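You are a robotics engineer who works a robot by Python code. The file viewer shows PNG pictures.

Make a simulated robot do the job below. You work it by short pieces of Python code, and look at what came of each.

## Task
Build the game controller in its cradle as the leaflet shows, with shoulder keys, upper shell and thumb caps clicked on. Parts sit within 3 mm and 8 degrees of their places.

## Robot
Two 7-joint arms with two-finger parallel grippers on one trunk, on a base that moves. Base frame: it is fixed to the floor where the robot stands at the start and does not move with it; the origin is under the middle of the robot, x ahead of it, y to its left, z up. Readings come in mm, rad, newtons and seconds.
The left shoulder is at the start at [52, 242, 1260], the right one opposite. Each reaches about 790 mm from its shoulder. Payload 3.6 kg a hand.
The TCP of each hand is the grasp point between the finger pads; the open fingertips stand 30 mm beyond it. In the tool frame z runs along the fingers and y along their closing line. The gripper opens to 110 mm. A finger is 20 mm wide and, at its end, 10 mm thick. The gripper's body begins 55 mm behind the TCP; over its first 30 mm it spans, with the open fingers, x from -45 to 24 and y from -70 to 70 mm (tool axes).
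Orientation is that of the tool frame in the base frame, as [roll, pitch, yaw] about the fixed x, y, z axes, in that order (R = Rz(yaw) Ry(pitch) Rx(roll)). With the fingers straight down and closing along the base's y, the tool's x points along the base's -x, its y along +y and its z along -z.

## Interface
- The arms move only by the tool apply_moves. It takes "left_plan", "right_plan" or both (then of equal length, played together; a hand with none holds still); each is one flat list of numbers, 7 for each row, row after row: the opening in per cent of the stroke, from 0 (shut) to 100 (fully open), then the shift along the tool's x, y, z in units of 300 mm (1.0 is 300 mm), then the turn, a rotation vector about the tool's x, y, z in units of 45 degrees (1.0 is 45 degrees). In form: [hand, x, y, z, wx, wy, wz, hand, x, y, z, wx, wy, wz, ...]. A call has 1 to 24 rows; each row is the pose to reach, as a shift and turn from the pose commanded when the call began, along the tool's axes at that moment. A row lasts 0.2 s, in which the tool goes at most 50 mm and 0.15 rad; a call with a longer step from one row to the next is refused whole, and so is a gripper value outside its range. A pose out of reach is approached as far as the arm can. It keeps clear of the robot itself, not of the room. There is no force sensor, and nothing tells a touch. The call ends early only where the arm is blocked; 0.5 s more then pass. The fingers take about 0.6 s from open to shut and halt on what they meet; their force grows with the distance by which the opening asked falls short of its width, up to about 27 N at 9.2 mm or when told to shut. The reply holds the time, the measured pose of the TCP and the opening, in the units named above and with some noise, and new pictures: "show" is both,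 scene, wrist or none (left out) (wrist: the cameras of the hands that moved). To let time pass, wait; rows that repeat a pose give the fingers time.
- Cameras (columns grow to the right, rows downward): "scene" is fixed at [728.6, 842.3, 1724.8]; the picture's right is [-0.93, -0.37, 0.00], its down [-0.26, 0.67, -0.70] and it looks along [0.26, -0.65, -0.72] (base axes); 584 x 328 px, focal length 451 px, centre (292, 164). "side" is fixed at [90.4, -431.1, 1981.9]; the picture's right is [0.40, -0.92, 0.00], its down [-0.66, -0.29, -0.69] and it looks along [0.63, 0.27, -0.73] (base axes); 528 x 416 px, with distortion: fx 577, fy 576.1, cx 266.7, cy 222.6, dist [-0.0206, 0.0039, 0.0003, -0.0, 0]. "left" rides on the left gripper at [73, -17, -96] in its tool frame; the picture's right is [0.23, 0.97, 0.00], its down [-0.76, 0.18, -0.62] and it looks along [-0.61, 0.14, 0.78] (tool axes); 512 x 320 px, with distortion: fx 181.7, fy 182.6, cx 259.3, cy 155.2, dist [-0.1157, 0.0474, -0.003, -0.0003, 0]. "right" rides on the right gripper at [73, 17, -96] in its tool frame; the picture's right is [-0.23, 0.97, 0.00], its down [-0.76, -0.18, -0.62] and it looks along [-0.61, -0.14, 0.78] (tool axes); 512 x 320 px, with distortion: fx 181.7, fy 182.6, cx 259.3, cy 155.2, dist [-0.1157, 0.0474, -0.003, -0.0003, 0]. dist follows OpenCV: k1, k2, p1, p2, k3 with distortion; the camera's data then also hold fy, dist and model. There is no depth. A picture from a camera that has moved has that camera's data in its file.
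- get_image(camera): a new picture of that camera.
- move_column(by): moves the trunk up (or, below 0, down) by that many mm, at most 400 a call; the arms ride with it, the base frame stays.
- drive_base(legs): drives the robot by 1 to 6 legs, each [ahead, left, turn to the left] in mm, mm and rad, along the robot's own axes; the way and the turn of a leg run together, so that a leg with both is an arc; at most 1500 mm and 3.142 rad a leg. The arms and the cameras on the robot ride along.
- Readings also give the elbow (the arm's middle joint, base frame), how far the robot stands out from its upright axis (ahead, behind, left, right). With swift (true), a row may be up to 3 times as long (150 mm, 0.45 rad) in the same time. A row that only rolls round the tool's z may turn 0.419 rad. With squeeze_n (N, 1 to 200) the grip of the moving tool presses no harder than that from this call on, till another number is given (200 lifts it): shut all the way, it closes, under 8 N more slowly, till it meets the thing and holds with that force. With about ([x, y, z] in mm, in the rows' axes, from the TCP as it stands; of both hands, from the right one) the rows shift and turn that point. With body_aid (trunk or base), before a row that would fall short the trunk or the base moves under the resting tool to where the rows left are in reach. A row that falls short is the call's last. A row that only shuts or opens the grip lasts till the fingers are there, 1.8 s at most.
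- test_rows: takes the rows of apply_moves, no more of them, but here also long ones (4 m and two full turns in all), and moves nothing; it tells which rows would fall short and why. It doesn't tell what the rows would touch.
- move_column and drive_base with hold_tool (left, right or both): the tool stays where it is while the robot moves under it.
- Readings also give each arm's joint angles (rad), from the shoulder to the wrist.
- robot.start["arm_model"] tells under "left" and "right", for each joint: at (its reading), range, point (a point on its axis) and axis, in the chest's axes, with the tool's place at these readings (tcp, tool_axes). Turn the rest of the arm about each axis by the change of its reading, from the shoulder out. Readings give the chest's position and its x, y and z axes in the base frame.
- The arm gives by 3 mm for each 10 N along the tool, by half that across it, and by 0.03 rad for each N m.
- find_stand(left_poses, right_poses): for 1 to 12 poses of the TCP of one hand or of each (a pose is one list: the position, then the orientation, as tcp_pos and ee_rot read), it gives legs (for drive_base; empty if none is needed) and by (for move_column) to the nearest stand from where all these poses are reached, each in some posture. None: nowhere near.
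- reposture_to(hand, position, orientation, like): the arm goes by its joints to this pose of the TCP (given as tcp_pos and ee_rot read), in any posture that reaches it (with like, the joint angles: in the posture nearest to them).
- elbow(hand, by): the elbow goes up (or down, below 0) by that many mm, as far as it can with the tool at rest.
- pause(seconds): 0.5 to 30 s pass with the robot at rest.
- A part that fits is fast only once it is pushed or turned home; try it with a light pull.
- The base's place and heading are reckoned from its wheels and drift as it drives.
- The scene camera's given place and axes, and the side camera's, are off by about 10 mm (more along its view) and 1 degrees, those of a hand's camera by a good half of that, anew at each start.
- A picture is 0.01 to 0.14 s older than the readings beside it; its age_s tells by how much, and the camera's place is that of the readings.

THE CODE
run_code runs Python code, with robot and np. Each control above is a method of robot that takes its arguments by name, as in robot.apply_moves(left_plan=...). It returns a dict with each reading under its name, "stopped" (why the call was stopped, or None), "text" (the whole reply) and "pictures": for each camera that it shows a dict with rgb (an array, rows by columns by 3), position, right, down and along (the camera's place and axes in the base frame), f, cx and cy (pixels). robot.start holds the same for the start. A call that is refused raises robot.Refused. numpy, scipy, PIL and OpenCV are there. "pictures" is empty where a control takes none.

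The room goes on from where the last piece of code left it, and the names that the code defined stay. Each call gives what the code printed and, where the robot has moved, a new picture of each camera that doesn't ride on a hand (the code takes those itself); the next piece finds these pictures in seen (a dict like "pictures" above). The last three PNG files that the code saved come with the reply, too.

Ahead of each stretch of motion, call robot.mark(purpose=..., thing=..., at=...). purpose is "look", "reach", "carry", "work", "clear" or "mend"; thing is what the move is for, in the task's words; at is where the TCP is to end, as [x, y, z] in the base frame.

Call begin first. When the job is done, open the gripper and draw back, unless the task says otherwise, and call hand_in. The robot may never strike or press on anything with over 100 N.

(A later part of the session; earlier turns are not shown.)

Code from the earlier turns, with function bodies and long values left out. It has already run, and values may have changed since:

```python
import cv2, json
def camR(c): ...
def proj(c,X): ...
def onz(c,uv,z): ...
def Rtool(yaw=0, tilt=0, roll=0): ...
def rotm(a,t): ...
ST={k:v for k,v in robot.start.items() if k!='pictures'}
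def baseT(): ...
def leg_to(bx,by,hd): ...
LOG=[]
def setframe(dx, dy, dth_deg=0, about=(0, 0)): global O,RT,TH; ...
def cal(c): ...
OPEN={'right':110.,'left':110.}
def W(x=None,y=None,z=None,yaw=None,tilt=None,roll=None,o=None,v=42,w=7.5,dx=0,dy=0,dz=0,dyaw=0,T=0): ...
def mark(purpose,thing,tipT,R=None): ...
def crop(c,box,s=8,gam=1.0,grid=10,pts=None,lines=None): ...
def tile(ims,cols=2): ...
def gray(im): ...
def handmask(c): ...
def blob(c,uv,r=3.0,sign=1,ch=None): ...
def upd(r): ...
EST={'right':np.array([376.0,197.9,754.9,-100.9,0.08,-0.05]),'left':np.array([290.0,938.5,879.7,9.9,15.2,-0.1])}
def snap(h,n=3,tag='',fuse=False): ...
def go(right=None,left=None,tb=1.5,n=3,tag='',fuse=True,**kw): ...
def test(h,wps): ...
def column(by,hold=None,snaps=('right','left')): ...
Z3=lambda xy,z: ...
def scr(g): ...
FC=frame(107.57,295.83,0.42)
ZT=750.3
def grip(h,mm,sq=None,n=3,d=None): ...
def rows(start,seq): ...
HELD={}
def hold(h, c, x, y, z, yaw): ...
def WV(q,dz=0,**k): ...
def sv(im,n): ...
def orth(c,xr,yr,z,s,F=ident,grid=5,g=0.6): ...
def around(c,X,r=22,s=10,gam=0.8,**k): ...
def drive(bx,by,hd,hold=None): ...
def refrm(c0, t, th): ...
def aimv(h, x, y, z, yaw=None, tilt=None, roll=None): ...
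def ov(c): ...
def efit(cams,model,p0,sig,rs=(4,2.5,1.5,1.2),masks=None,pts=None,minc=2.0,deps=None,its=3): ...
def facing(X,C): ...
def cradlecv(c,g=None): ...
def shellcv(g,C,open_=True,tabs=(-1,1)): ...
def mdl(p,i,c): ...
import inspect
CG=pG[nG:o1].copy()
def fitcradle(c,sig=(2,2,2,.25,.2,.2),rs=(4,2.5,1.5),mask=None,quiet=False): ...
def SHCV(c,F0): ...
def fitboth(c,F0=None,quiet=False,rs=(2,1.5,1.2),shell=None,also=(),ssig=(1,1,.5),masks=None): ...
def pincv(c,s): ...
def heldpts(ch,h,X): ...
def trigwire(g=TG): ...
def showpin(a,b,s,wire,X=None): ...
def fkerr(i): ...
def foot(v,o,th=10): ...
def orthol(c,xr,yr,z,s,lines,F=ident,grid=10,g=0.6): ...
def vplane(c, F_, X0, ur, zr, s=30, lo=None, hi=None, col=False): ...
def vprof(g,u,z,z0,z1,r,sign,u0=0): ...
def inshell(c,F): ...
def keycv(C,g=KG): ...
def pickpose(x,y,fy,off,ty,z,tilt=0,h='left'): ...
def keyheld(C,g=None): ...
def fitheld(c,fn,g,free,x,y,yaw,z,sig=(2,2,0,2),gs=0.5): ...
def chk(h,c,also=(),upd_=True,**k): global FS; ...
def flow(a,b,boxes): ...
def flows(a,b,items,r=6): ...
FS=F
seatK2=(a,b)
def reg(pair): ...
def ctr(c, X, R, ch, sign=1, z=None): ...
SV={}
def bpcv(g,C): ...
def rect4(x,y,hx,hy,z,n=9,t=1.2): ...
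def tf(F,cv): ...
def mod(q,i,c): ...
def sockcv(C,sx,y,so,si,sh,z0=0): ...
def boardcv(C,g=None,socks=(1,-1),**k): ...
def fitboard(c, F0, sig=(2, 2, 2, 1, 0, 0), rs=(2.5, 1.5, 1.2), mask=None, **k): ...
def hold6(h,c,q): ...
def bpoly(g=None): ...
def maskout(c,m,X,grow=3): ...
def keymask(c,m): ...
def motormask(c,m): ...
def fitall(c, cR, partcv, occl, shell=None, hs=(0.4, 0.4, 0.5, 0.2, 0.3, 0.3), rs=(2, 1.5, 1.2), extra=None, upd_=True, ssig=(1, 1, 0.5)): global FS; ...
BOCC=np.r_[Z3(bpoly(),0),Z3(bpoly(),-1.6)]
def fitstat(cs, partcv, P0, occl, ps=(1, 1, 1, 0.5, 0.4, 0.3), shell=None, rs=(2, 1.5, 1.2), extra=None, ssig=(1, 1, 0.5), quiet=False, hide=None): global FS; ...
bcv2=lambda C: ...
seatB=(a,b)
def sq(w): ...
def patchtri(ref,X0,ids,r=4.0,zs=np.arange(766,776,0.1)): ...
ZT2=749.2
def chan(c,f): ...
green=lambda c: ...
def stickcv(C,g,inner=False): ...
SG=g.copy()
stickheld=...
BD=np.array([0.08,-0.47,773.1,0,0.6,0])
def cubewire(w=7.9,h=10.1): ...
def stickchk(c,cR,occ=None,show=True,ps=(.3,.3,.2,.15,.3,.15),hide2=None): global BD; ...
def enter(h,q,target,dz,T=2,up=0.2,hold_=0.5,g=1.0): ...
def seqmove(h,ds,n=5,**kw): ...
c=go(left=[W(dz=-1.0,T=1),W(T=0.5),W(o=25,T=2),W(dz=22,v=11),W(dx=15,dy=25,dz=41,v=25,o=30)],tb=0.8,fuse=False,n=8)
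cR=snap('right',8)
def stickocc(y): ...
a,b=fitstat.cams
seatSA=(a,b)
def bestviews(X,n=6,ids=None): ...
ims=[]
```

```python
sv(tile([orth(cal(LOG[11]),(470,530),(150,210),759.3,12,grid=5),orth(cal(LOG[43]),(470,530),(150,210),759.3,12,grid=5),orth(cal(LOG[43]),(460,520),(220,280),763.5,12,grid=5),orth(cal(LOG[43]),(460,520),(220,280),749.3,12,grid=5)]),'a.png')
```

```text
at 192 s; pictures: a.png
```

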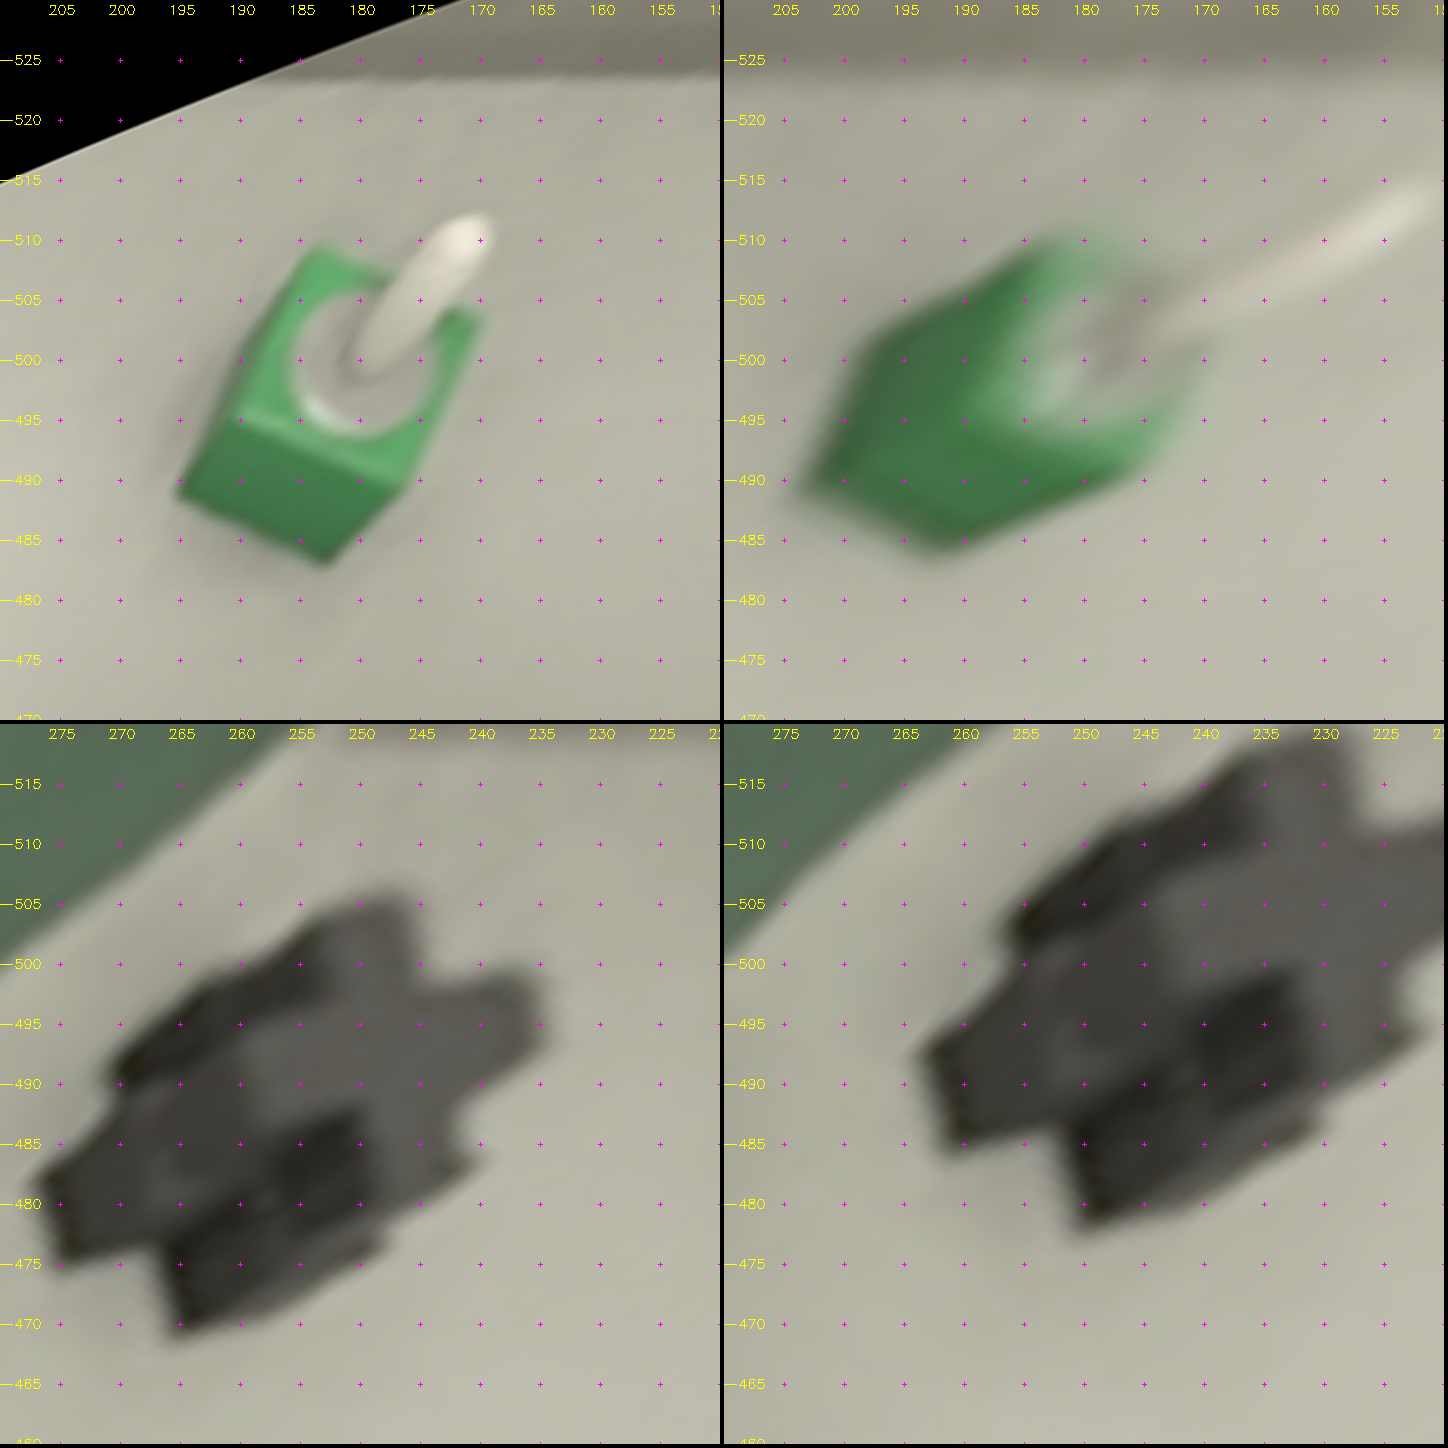

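```python
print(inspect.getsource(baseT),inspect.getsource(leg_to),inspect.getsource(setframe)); print(baseT(),leg_to(-236,511,7))
for i in(11,43):
    x=cal(LOG[i]); u=proj(x,[523,175,759.3]); print(onz(x,u,749.2))
SB=[499.5,180.,-23.5]
mark('reach','stick module',[SB[0],SB[1],756,-15,14,0])
out=drive(-236,511,7)
sv(tile([cv2.resize(out[h]['rgb'],None,fx=2.5,fy=2.5) for h in('left','right')],1),'a.png')
```

```text
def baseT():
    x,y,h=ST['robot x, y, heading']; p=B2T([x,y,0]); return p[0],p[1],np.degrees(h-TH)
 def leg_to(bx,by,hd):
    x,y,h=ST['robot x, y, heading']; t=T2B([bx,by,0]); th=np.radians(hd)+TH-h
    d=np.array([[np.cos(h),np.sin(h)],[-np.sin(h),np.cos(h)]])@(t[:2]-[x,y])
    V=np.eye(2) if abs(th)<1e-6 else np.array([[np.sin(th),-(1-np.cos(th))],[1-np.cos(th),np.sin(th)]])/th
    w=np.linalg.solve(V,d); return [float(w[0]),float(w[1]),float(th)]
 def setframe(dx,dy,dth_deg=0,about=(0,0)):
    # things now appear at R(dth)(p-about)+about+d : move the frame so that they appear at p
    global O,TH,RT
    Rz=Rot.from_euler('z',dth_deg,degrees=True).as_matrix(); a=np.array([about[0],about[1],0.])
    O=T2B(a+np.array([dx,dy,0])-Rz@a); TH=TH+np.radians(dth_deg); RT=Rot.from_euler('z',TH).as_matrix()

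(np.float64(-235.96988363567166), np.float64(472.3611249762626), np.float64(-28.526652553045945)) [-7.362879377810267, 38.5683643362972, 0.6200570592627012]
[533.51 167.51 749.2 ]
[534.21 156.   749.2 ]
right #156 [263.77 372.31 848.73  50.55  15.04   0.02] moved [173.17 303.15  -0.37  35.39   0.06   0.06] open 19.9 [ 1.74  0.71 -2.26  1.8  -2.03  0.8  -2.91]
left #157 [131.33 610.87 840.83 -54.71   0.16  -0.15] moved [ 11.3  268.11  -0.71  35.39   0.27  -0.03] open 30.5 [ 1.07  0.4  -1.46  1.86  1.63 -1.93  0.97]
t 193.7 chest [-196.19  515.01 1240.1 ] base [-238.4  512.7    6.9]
at 194 s; pictures: scene, side, a.png
```

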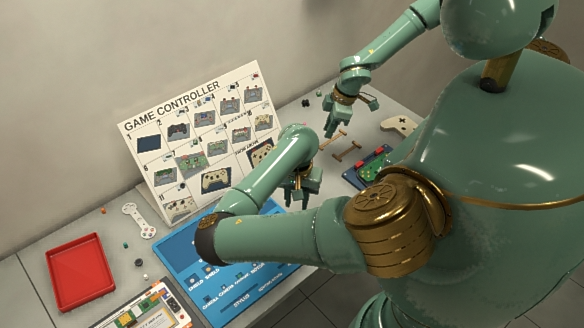

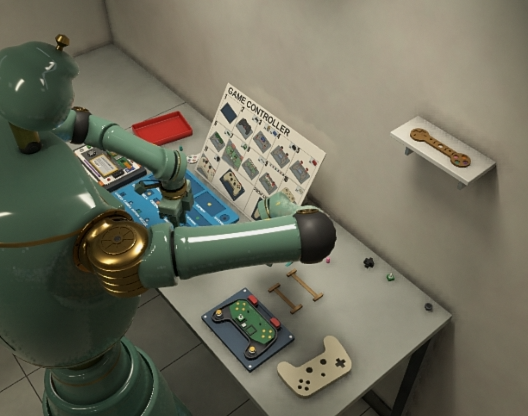

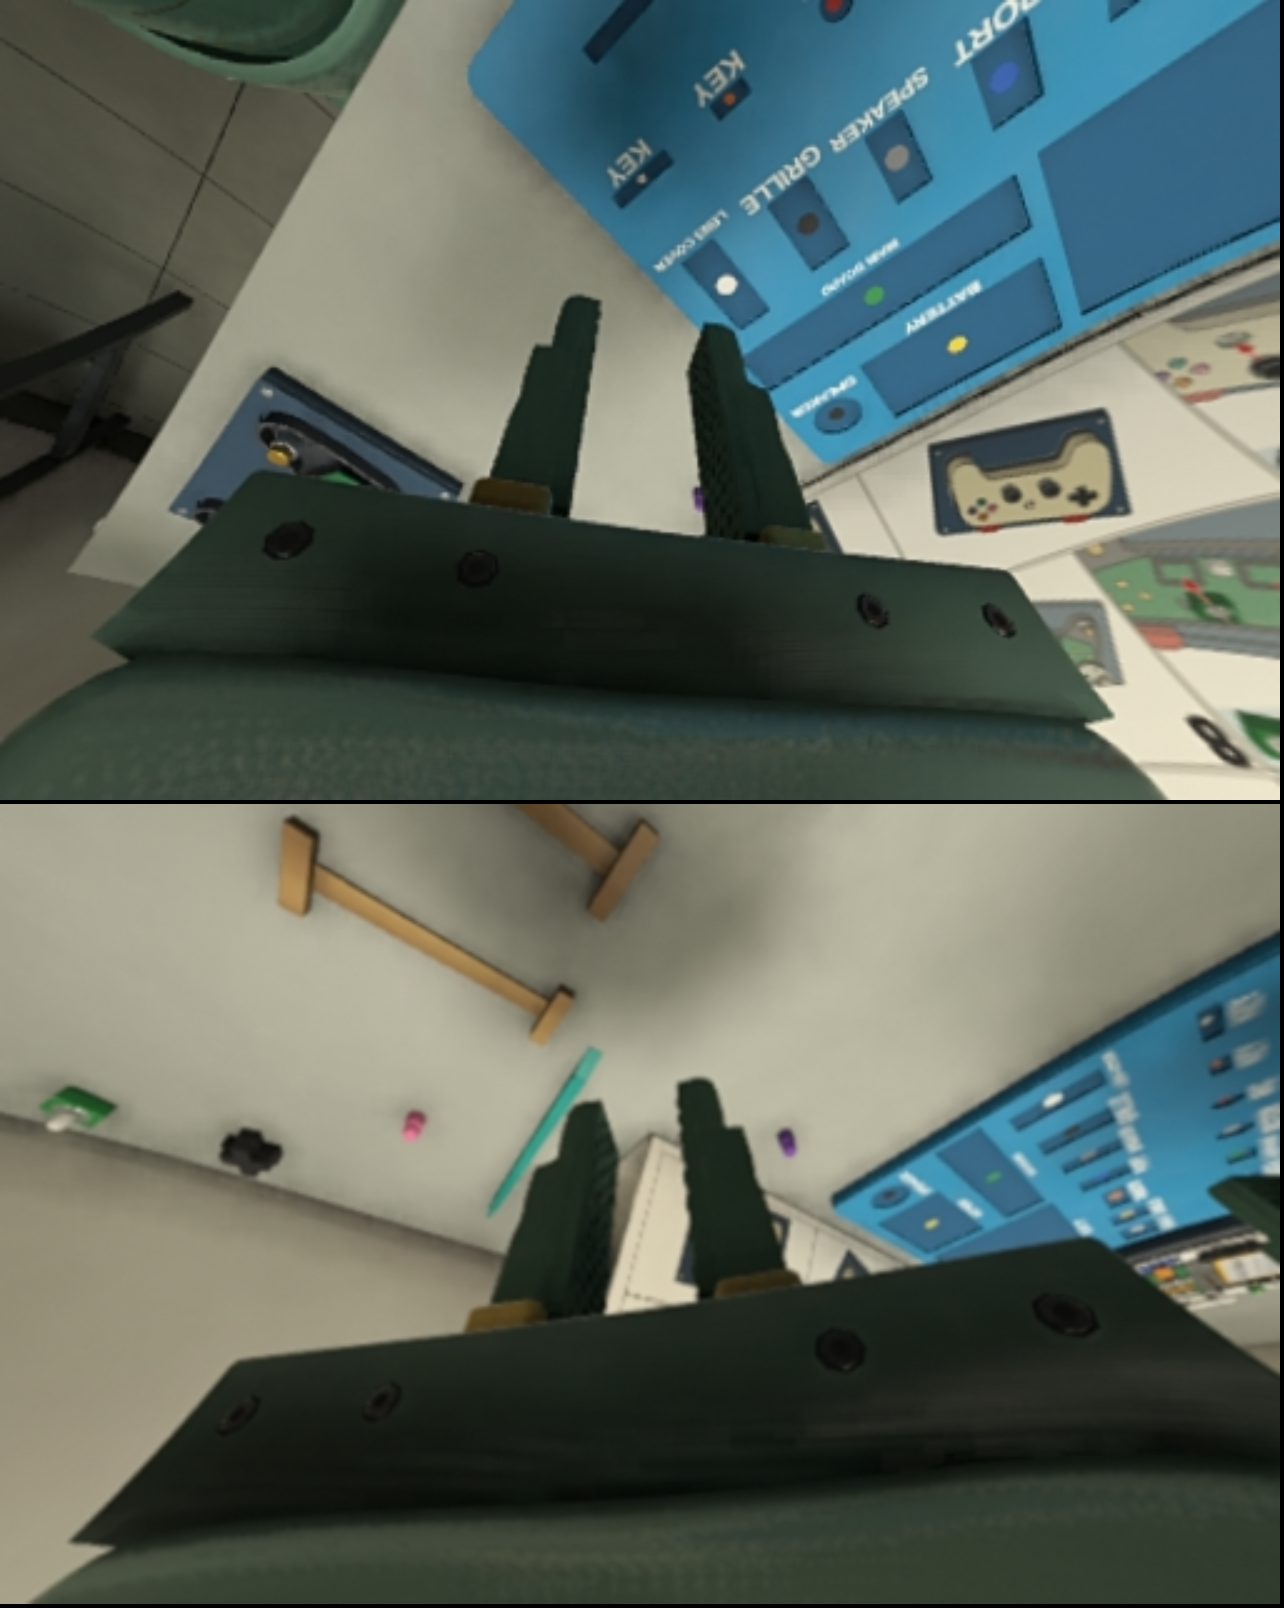

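```python
cl,cr=out['left'],out['right']
S=FC(scr(CG)); print(proj(cl,S))
ims=[around(cl,S[k],12,14,0.7,pts=proj(cl,S[k]),grid=4) for k in(1,3,2)]
Hpts={}
ref=seatB[0]
sv(tile(ims,3),'a.png')
sv(tile([orth(x,(200,400),(200,400),757,4.5,grid=20) for x in(cr,seatSA[0],seatK2[0],SV[95]['tab'])]),'b.png')
```

```text
[[137.42 229.39]
 [ 74.73 203.6 ]
 [178.7  197.14]
 [107.51 155.62]]
at 194 s; pictures: a.png, b.png
```

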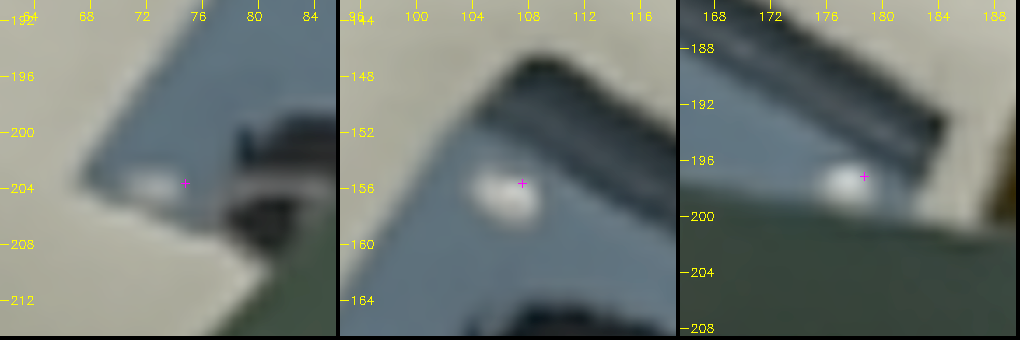

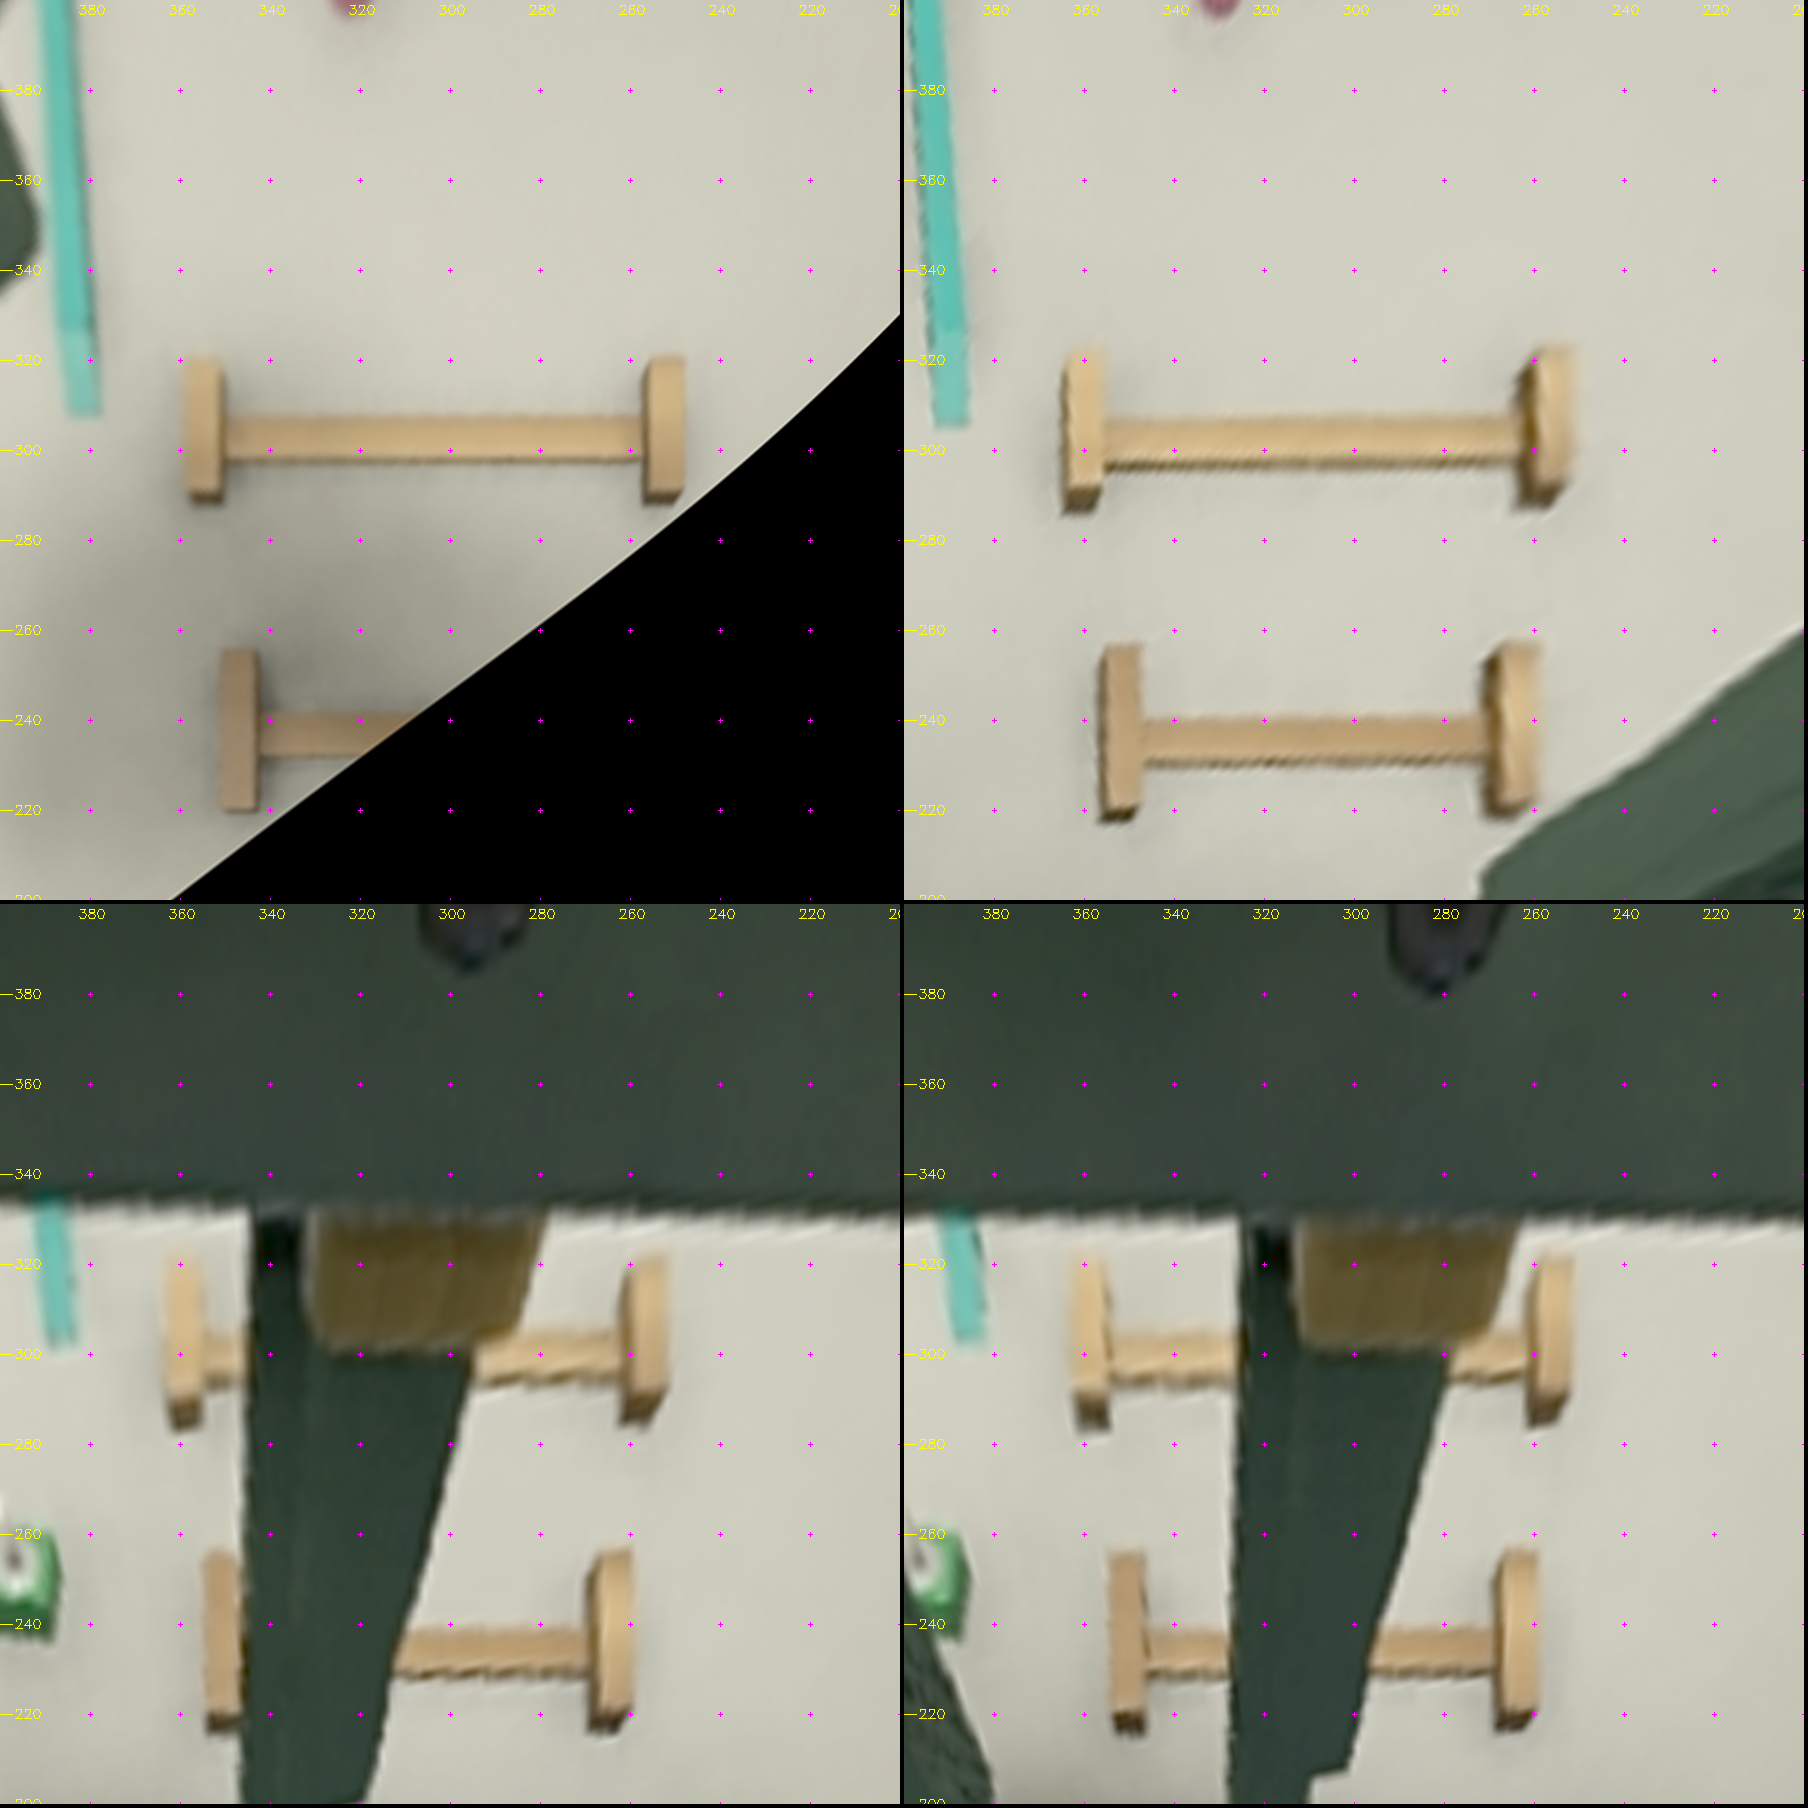

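```python
def rigid(obs,true):
    obs=np.array(obs)[:,:2]; true=np.array(true)[:,:2]; c0=obs.mean(0); A=obs-c0; B=true-true.mean(0); th=np.arctan2((A[:,0]*B[:,1]-A[:,1]*B[:,0]).sum(),(A*B).sum()); t=true.mean(0)-c0
    R=rotm([0,0,1],th)[:2,:2]; print('rigid',c0,t,np.degrees(th),'res',np.round(A@R.T-B,1).tolist()); return c0,t,np.degrees(th)
obs=[onz(cl,blob(cl,u,3),762.3) for u in((72.6,203.8),(106.3,156.6),(177.5,197.6))]+[(305.5,354.7,0),(305.7,252.3,0),(238,347,0)]
true=[S[1],S[3],S[2],(305.5,359.2,0),(305.5,256,0),(238,351.2,0)]
refrm(*rigid(obs,true)); print(baseT(),EST)
out=column(-130,hold='both')
pk=pickpose(SB[0]-0.0,SB[1]+3,0,0,-15,ZT2+6.5,tilt=14,h='right')
wps=[W(400,260,825,10,14,0,o=30),WV(pk,36,v=25),WV(pk,28,v=4,T=1)]
r=test('right',wps+[WV(pk,0)])
```

```text
rigid [184.19 317.64] [0.51 6.28] -0.967925988178607 res [[-3.9, -10.4], [1.2, 5.7], [1.0, 3.3], [1.1, -0.3], [-0.4, 0.5], [1.0, 1.2]]
(np.float64(-234.5052568991911), np.float64(526.0929350201809), np.float64(5.9715089773734045)) {'right': array([265.2 , 377.24, 848.73,  49.58,  15.04,   0.02]), 'left': array([136.8 , 618.  , 840.83, -55.68,   0.16,  -0.15])}
right #158 [264.65 376.91 849.94  49.57  15.08  -0.03] meas-pred [-0.7  -0.42  1.54 -0.01  0.05 -0.07] open 19.9
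left #159 [136.73 618.01 841.22 -55.7    0.18  -0.09] meas-pred [-0.09  0.01  0.49 -0.03  0.03  0.09] open 30.5
t 196.4 chest [-151.34  533.56 1110.3 ] base [-234.5  526.1    6. ]
right 15 every row is in reach
at 196 s; pictures: scene, side
```

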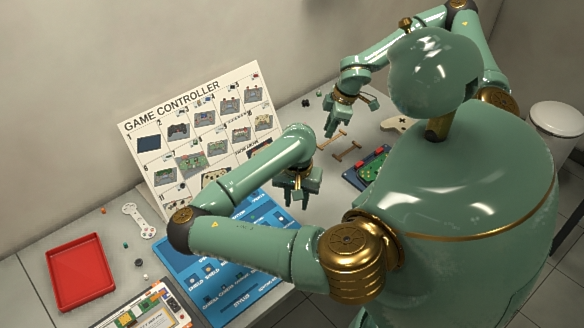

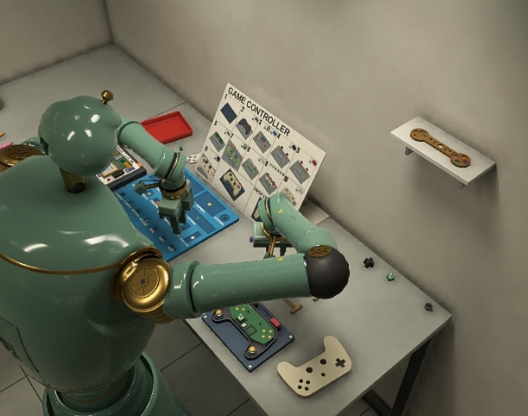

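```python
Rz=rotm([0,0,1],np.radians(-0.967926))[:2,:2]; o2=[Rz@(np.array(o[:2])-[184.19,317.64])+[184.19+0.51,317.64+6.28] for o in obs]
refrm(*rigid(o2[1:],true[1:])); print(baseT(),EST)
cr=snap('right',5,fuse=True)
sv(tile([orth(cr,(380,540),(150,350),z,5,grid=20) for z in(759.3,749.2)]),'a.png')
```

```text
rigid [213.34 349.72] [-0.78 -2.09] 1.1381719367328098 res [[-0.4, 0.3], [-0.6, 0.4], [0.1, -0.5], [0.6, 0.3], [0.2, -0.4]]
(np.float64(-238.70043766612582), np.float64(515.0731885829861), np.float64(7.109680914106215)) {'right': array([263.32, 375.83, 849.94,  50.71,  15.08,  -0.03]), 'left': array([130.64, 614.35, 841.22, -54.56,   0.18,  -0.09])}
at 196 s; pictures: a.png
```

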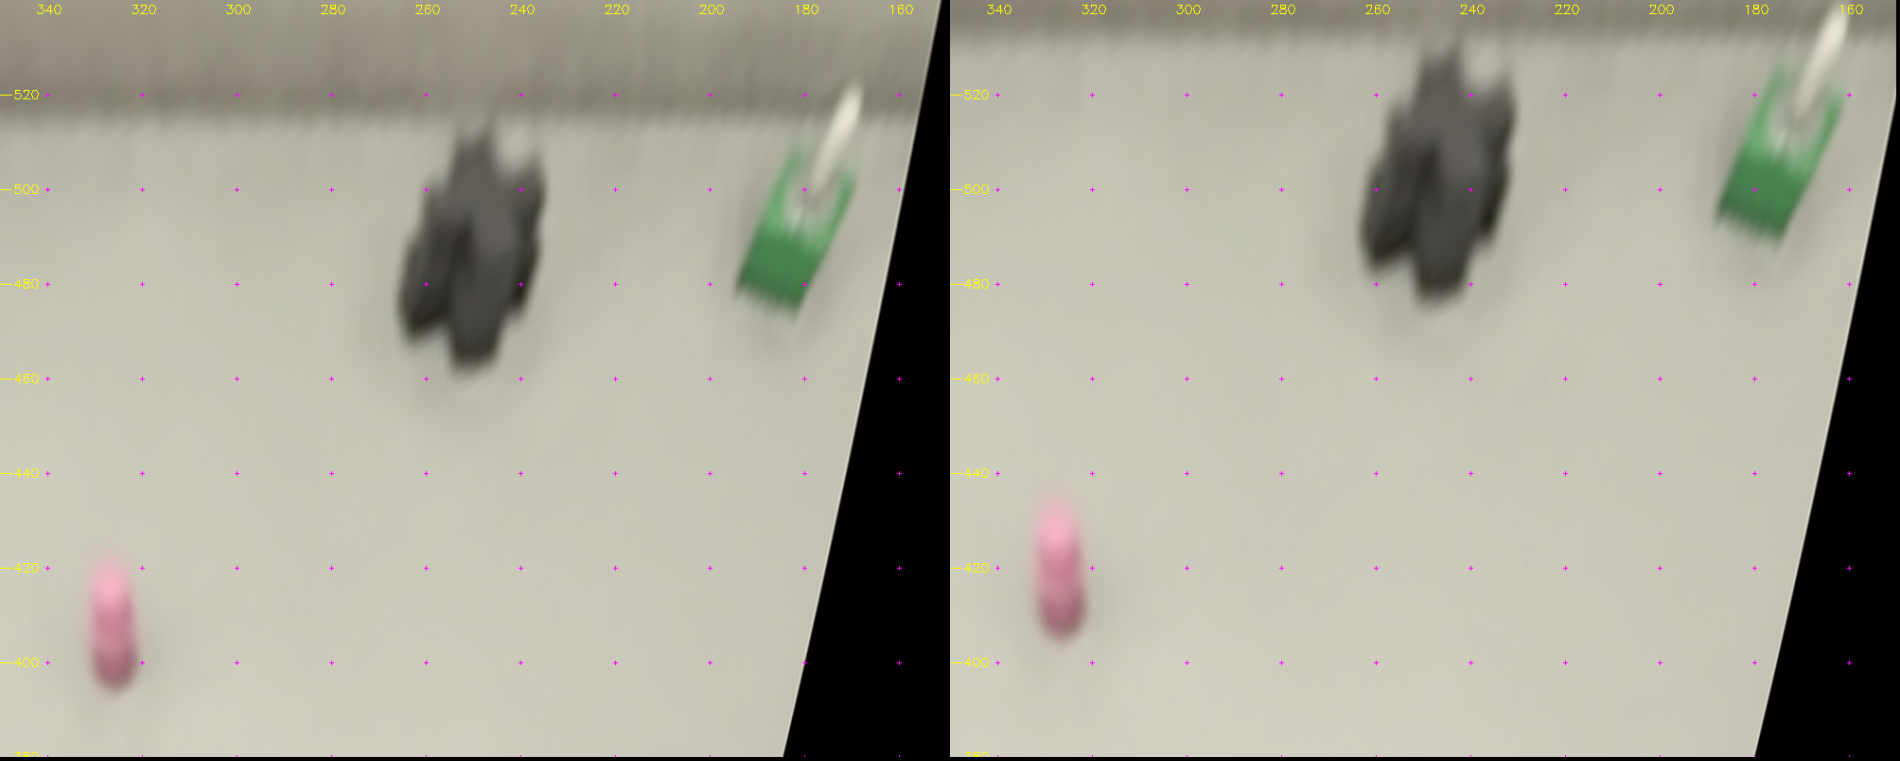

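```python
SB=[498.5,178.5,-23.5]
pk=pickpose(SB[0],SB[1],0,0,-14,ZT2+6.6,tilt=15,h='right')
wps=[W(390,265,825,12,15,0,o=28),W(pk[0]-14,pk[1]+4,pk[2]+42,pk[3],15,0,v=32),W(pk[0]-6,pk[1]+1.5,pk[2]+33,v=12),W(pk[0]-5,pk[1]+1.2,pk[2]+28,v=4,T=1)]
r=test('right',wps+[WV(pk,0)])
if 'every row' in r['text']:
    mark('reach','stick module',pk)
    c=go(right=wps,n=8); hoverSB=c; print(fkerr(c['id']))
    q,g=fitheld(green(c),stickcv,SG,(0,),*SB,ZT2,sig=(3,3,0,4),gs=0.4)
    sv(tile([around(c,[q[0],q[1],ZT+10],24,16,0.7,lines=efit.lines[0]),cv2.resize(c['rgb'],None,fx=2,fy=2)]),'a.png')
```

```text
right 14 every row is in reach
right #161 t=199.9 rows=13 est [493.28 181.39 782.84 -13.96  14.96  -0.04] meas-pred [-0.32  2.06 -1.23  0.05 -0.05 -0.05] open 27.0 q [ 1.82  0.67 -2.1   0.92 -1.7   1.13 -2.83] chz 1110.2
[-0.81  2.51 -1.   -0.08 -0.05 -0.04]
part [498.81 178.17 749.2  -24.07] g [ 7.66 10.09  6.12  0.04] sd [0.08 0.07 0.64 0.06] n=65 med=0.19px
at 200 s; pictures: scene, side, a.png
```

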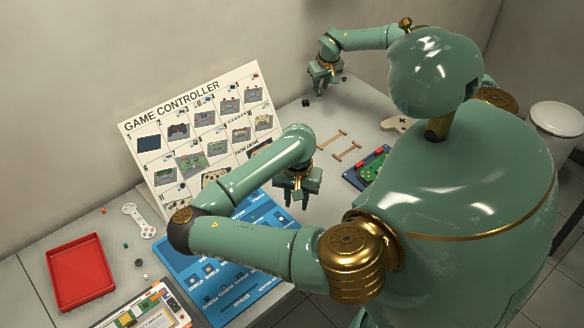

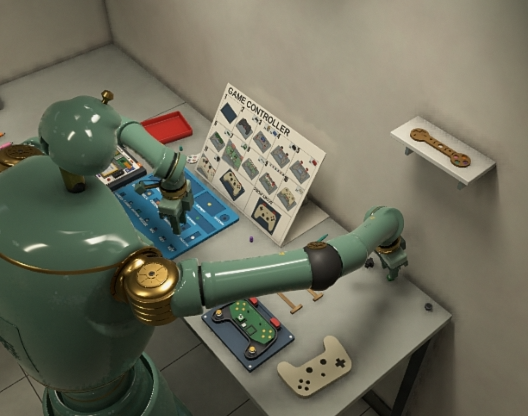

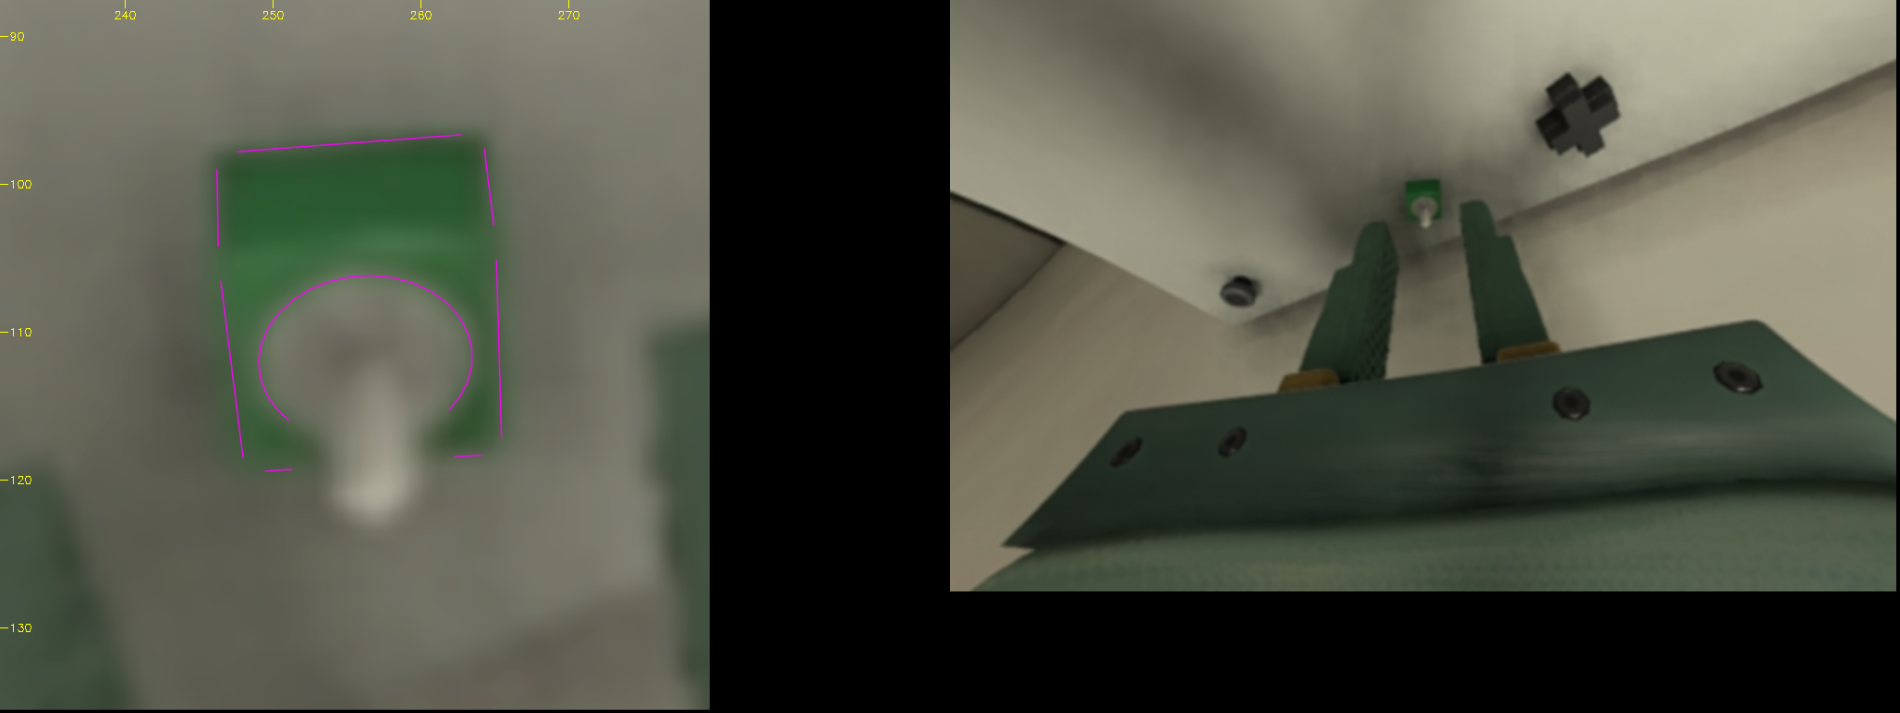

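```python
s_=1900/(768+4+1024+4) if False else None
g_=gray(c['rgb']); pts=[]
for u in(6,16,26,36,46):
    v0=int(188-(188-131)*u/59); seg_=g_[v0-8:v0+9,u]; k=np.argmin(seg_); pts.append((u,v0-8+k))
print(pts,onz(c,np.array(pts,float),0))
SB=[q[0],q[1],q[3]]; pk=pickpose(SB[0],SB[1],0,0,-16,ZT2+6.6,tilt=15,h='right'); pk[4:]=EST['right'][4:]; print(pk)
sv(crop(c,(0,90,120,210),8,0.7),'a.png')
```

```text
[(6, np.int64(183)), (16, np.int64(174)), (26, np.int64(166)), (36, np.int64(156)), (46, np.int64(146))] [[  670.81 -2440.77     0.  ]
 [  643.62 -2190.89     0.  ]
 [  626.48 -1982.47    -0.  ]
 [  601.51 -1756.95    -0.  ]
 [  580.81 -1554.37     0.  ]]
[498.83 178.27 755.8  -16.    14.96  -0.04]
at 200 s; pictures: a.png
```

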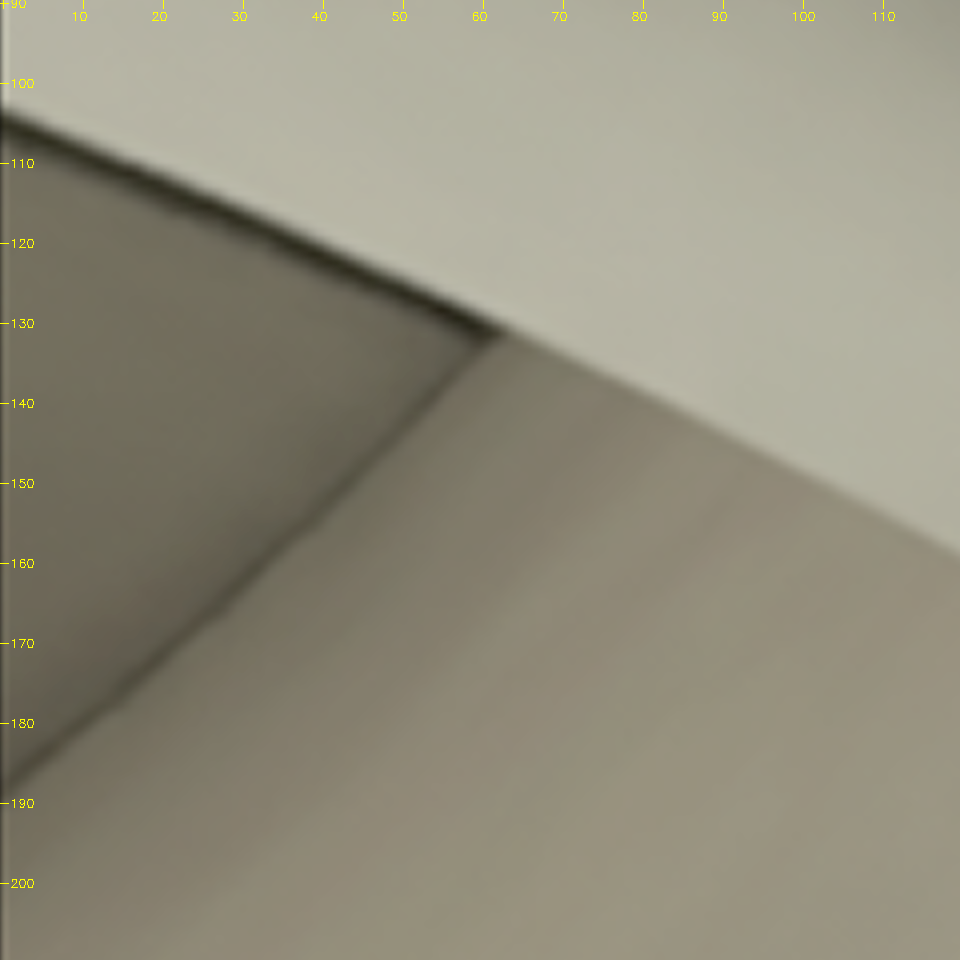

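```python
pk[3]=-14.0
c=go(right=[W(pk[0]-2,pk[1]+0.4,pk[2]+17,pk[3],v=10,T=1),WV(pk,3,v=7),WV(pk,0,v=3),W(T=0.7)],tb=0.7,fuse=False,n=6); lowSB=c
q,g=fitheld(green(c),stickcv,[7.66,10.09,6.12,0.04],(),*SB,ZT2,sig=(3,3,0.8,2))
t_=c['R'].T@(q[:3]-c['p'])-[0,0,30]; print(t_,q[:3]-EST['right'][:3],fkerr(c['id']))
im1=around(c,[q[0],q[1],ZT+10],22,14,0.7,lines=efit.lines[0]); sv(im1,'a.png')
```

```text
right #162 t=201.1 rows=6 est [498.83 178.27 755.8  -14.    14.96  -0.04] meas-pred [1.3  0.   0.95 0.01 0.01 0.  ] open 27.0 q [ 1.73  0.62 -2.07  0.8  -1.66  1.09 -2.88] chz 1110.2
part [497.73 178.58 749.34 -24.42] g [ 7.66 10.09  6.12  0.04] sd [0.38 0.17 0.45 0.59] n=64 med=0.25px
[2.78 0.04 5.94] [-1.11  0.31 -6.46] [ 0.01  0.65  1.22 -0.09  0.06  0.03]
at 201 s; pictures: scene, side, a.png
```

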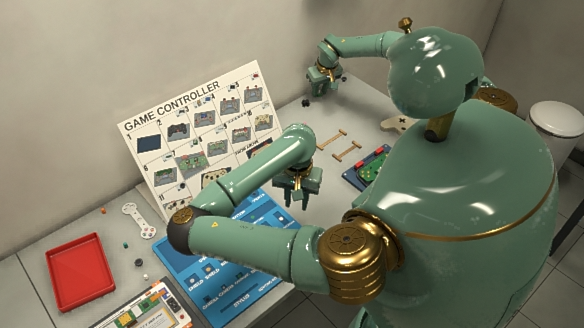

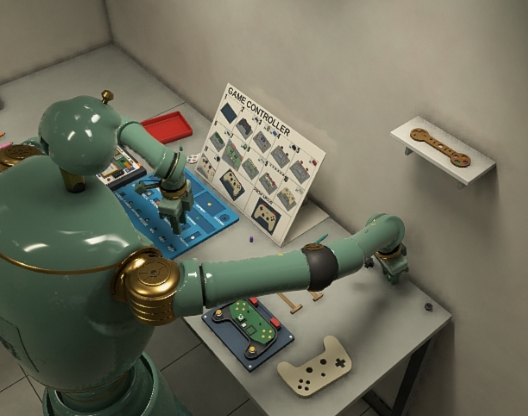

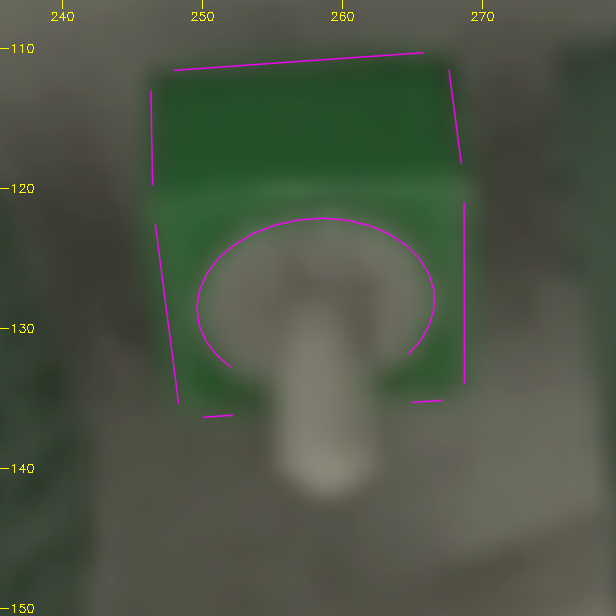

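```python
c=grip('right',0,14,n=10); heldSB=c
q2,g2=fitheld(green(c),stickheld,[7.66,10.09,6.12,0.04],(),q[0],q[1],-14,q[2],sig=(2,2,0,3))
sv(tile([around(green(c),[q[0],q[1],ZT+10],22,16,1,lines=efit.lines[0]),around(c,[q[0],q[1],ZT+10],22,16,0.6,lines=efit.lines[0])]),'a.png'); hold('right',c,q2[0],q2[1],q2[2],EST['right'][3]); print(fkerr(c['id']))
```

```text
right #163 t=202.2 grip -> 15.3 meas-pred [ 1.3   0.17  0.48  0.01 -0.06 -0.  ]
part [498.11 178.05 749.34 -13.83] g [ 7.66 10.09  6.12  0.04] sd [0.06 0.08 1.05] n=37 med=0.16px
held [ 2.3  -0.39  6.07]
[-0.08  1.39  0.29  0.06 -0.06 -0.02]
at 202 s; pictures: scene, side, a.png
```

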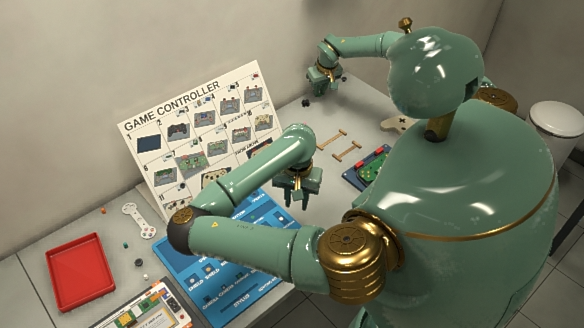

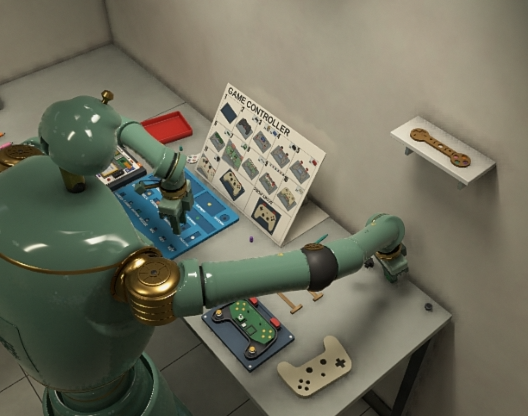

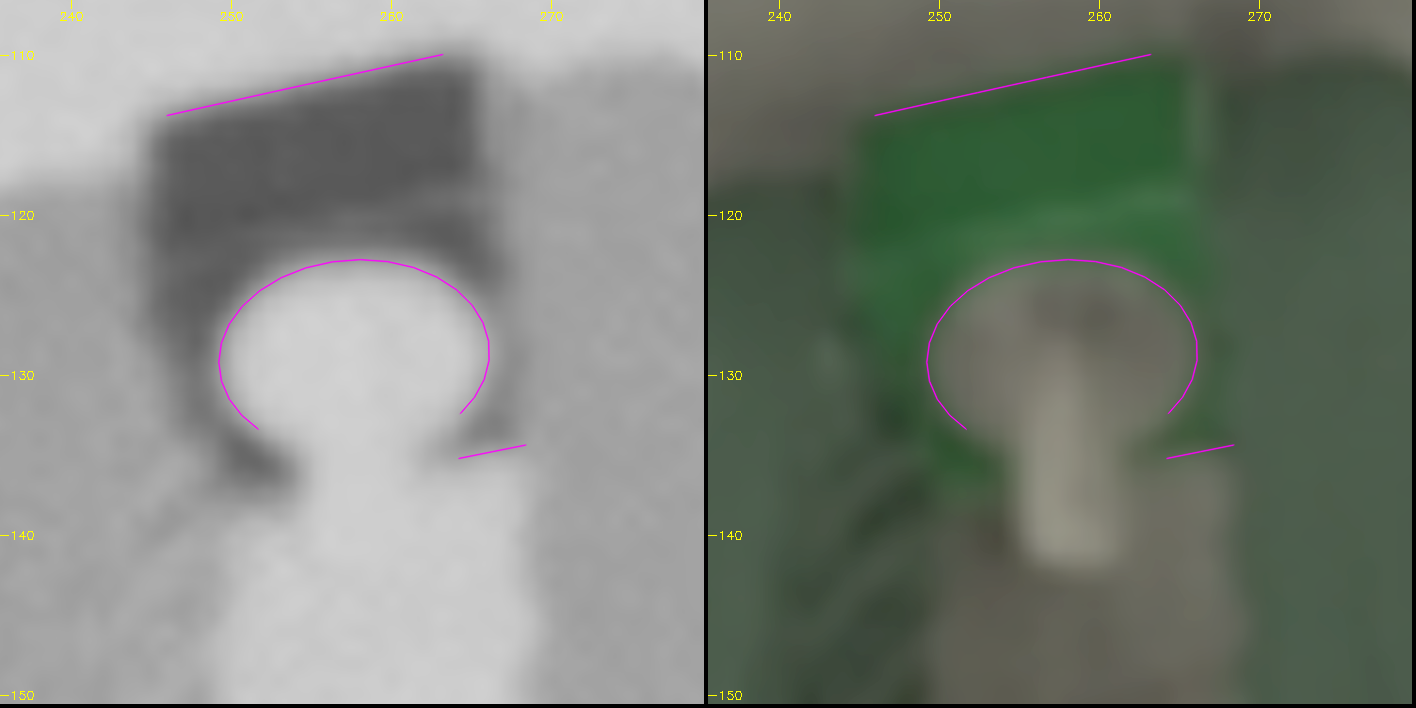

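```python
HELD['right']=(HELD['right'][0]+[0.05,0,-0.08],Rtool(-14,14.96,0).T@rotm([0,0,1],np.radians(-14+90)))
P=FS([-14.8,-20.35,784.5]); tg=aimv('right',*P,yaw=FS.a[2]-90,tilt=14.96,roll=0); print(tg)
wps=[W(dz=14,dx=-3,v=10),W(dz=46,dx=-30,dy=8,v=28),W(tg[0]+25,tg[1]-5,tg[2]+30,tg[3],15,0,v=42),WV(tg,8,v=14),WV(tg,0,v=4),W(T=0.5)]
r=test('right',wps+[WV(tg,-12)])
```

```text
[103.46 275.36 790.89 -90.01  14.96   0.  ]
right 21 right hand would fall short: row 17, 18, 19 (row 17: joint 4 at its end (1 is at the shoulder); short by 11.0 mm and 0.0 rad; another posture of the arm reaches the last pose; with body_aid the robot looks for a place from which the rows are in reach)
at 202 s; pictures: scene, side
```

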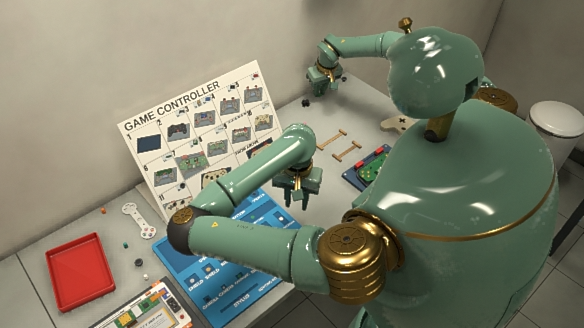

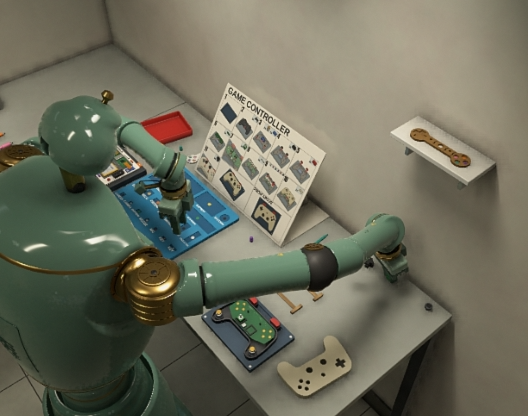

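```python
mark('carry','stick module',tg+[0,0,-11,0,0,0])
out=column(80)
print(blob(green(out['right']),(258,127),5,1),blob(green(heldSB),(258,127),5,1))
wps=[W(tg[0]+25,tg[1]-5,tg[2]+30,tg[3],15,0,v=42),WV(tg,8,v=14),WV(tg,0,v=4),W(T=0.5)]
r=test('right',wps+[WV(tg,-12)])
if 'every row' in r['text']:
    c=go(right=wps,tb=1.5,n=8); print(fkerr(c['id']))
    sv(crop(c,(110,0,410,220),6,0.6,grid=0),'a.png')
```

```text
right #164 [499.14 177.7  801.36 -13.99  15.05  -0.17] meas-pred [  0.4   -0.73 -38.36   0.01   0.13  -0.19] open 15.3
left #165 [130.78 613.88 886.16 -54.61   0.1   -0.17] meas-pred [  0.19  -0.6  -39.05  -0.08  -0.12  -0.12] open 30.5
t 203.4 chest [-170.5   521.59 1153.1 ] base [-238.6  515.1    7.1]
[256.51 129.97] [256.44 129.57]
right 17 every row is in reach
right #166 t=206.8 rows=17 est [103.44 276.08 787.76 -90.18  14.69  -0.08] meas-pred [-0.03  0.85 -3.7  -0.19 -0.32 -0.1 ] open 15.3 q [ 1.73  0.95 -2.18  2.4  -2.56  1.71 -0.42] chz 1150.3
[ 0.46  1.25 -3.32 -0.21 -0.35 -0.06]
at 207 s; pictures: scene, side, a.png
```

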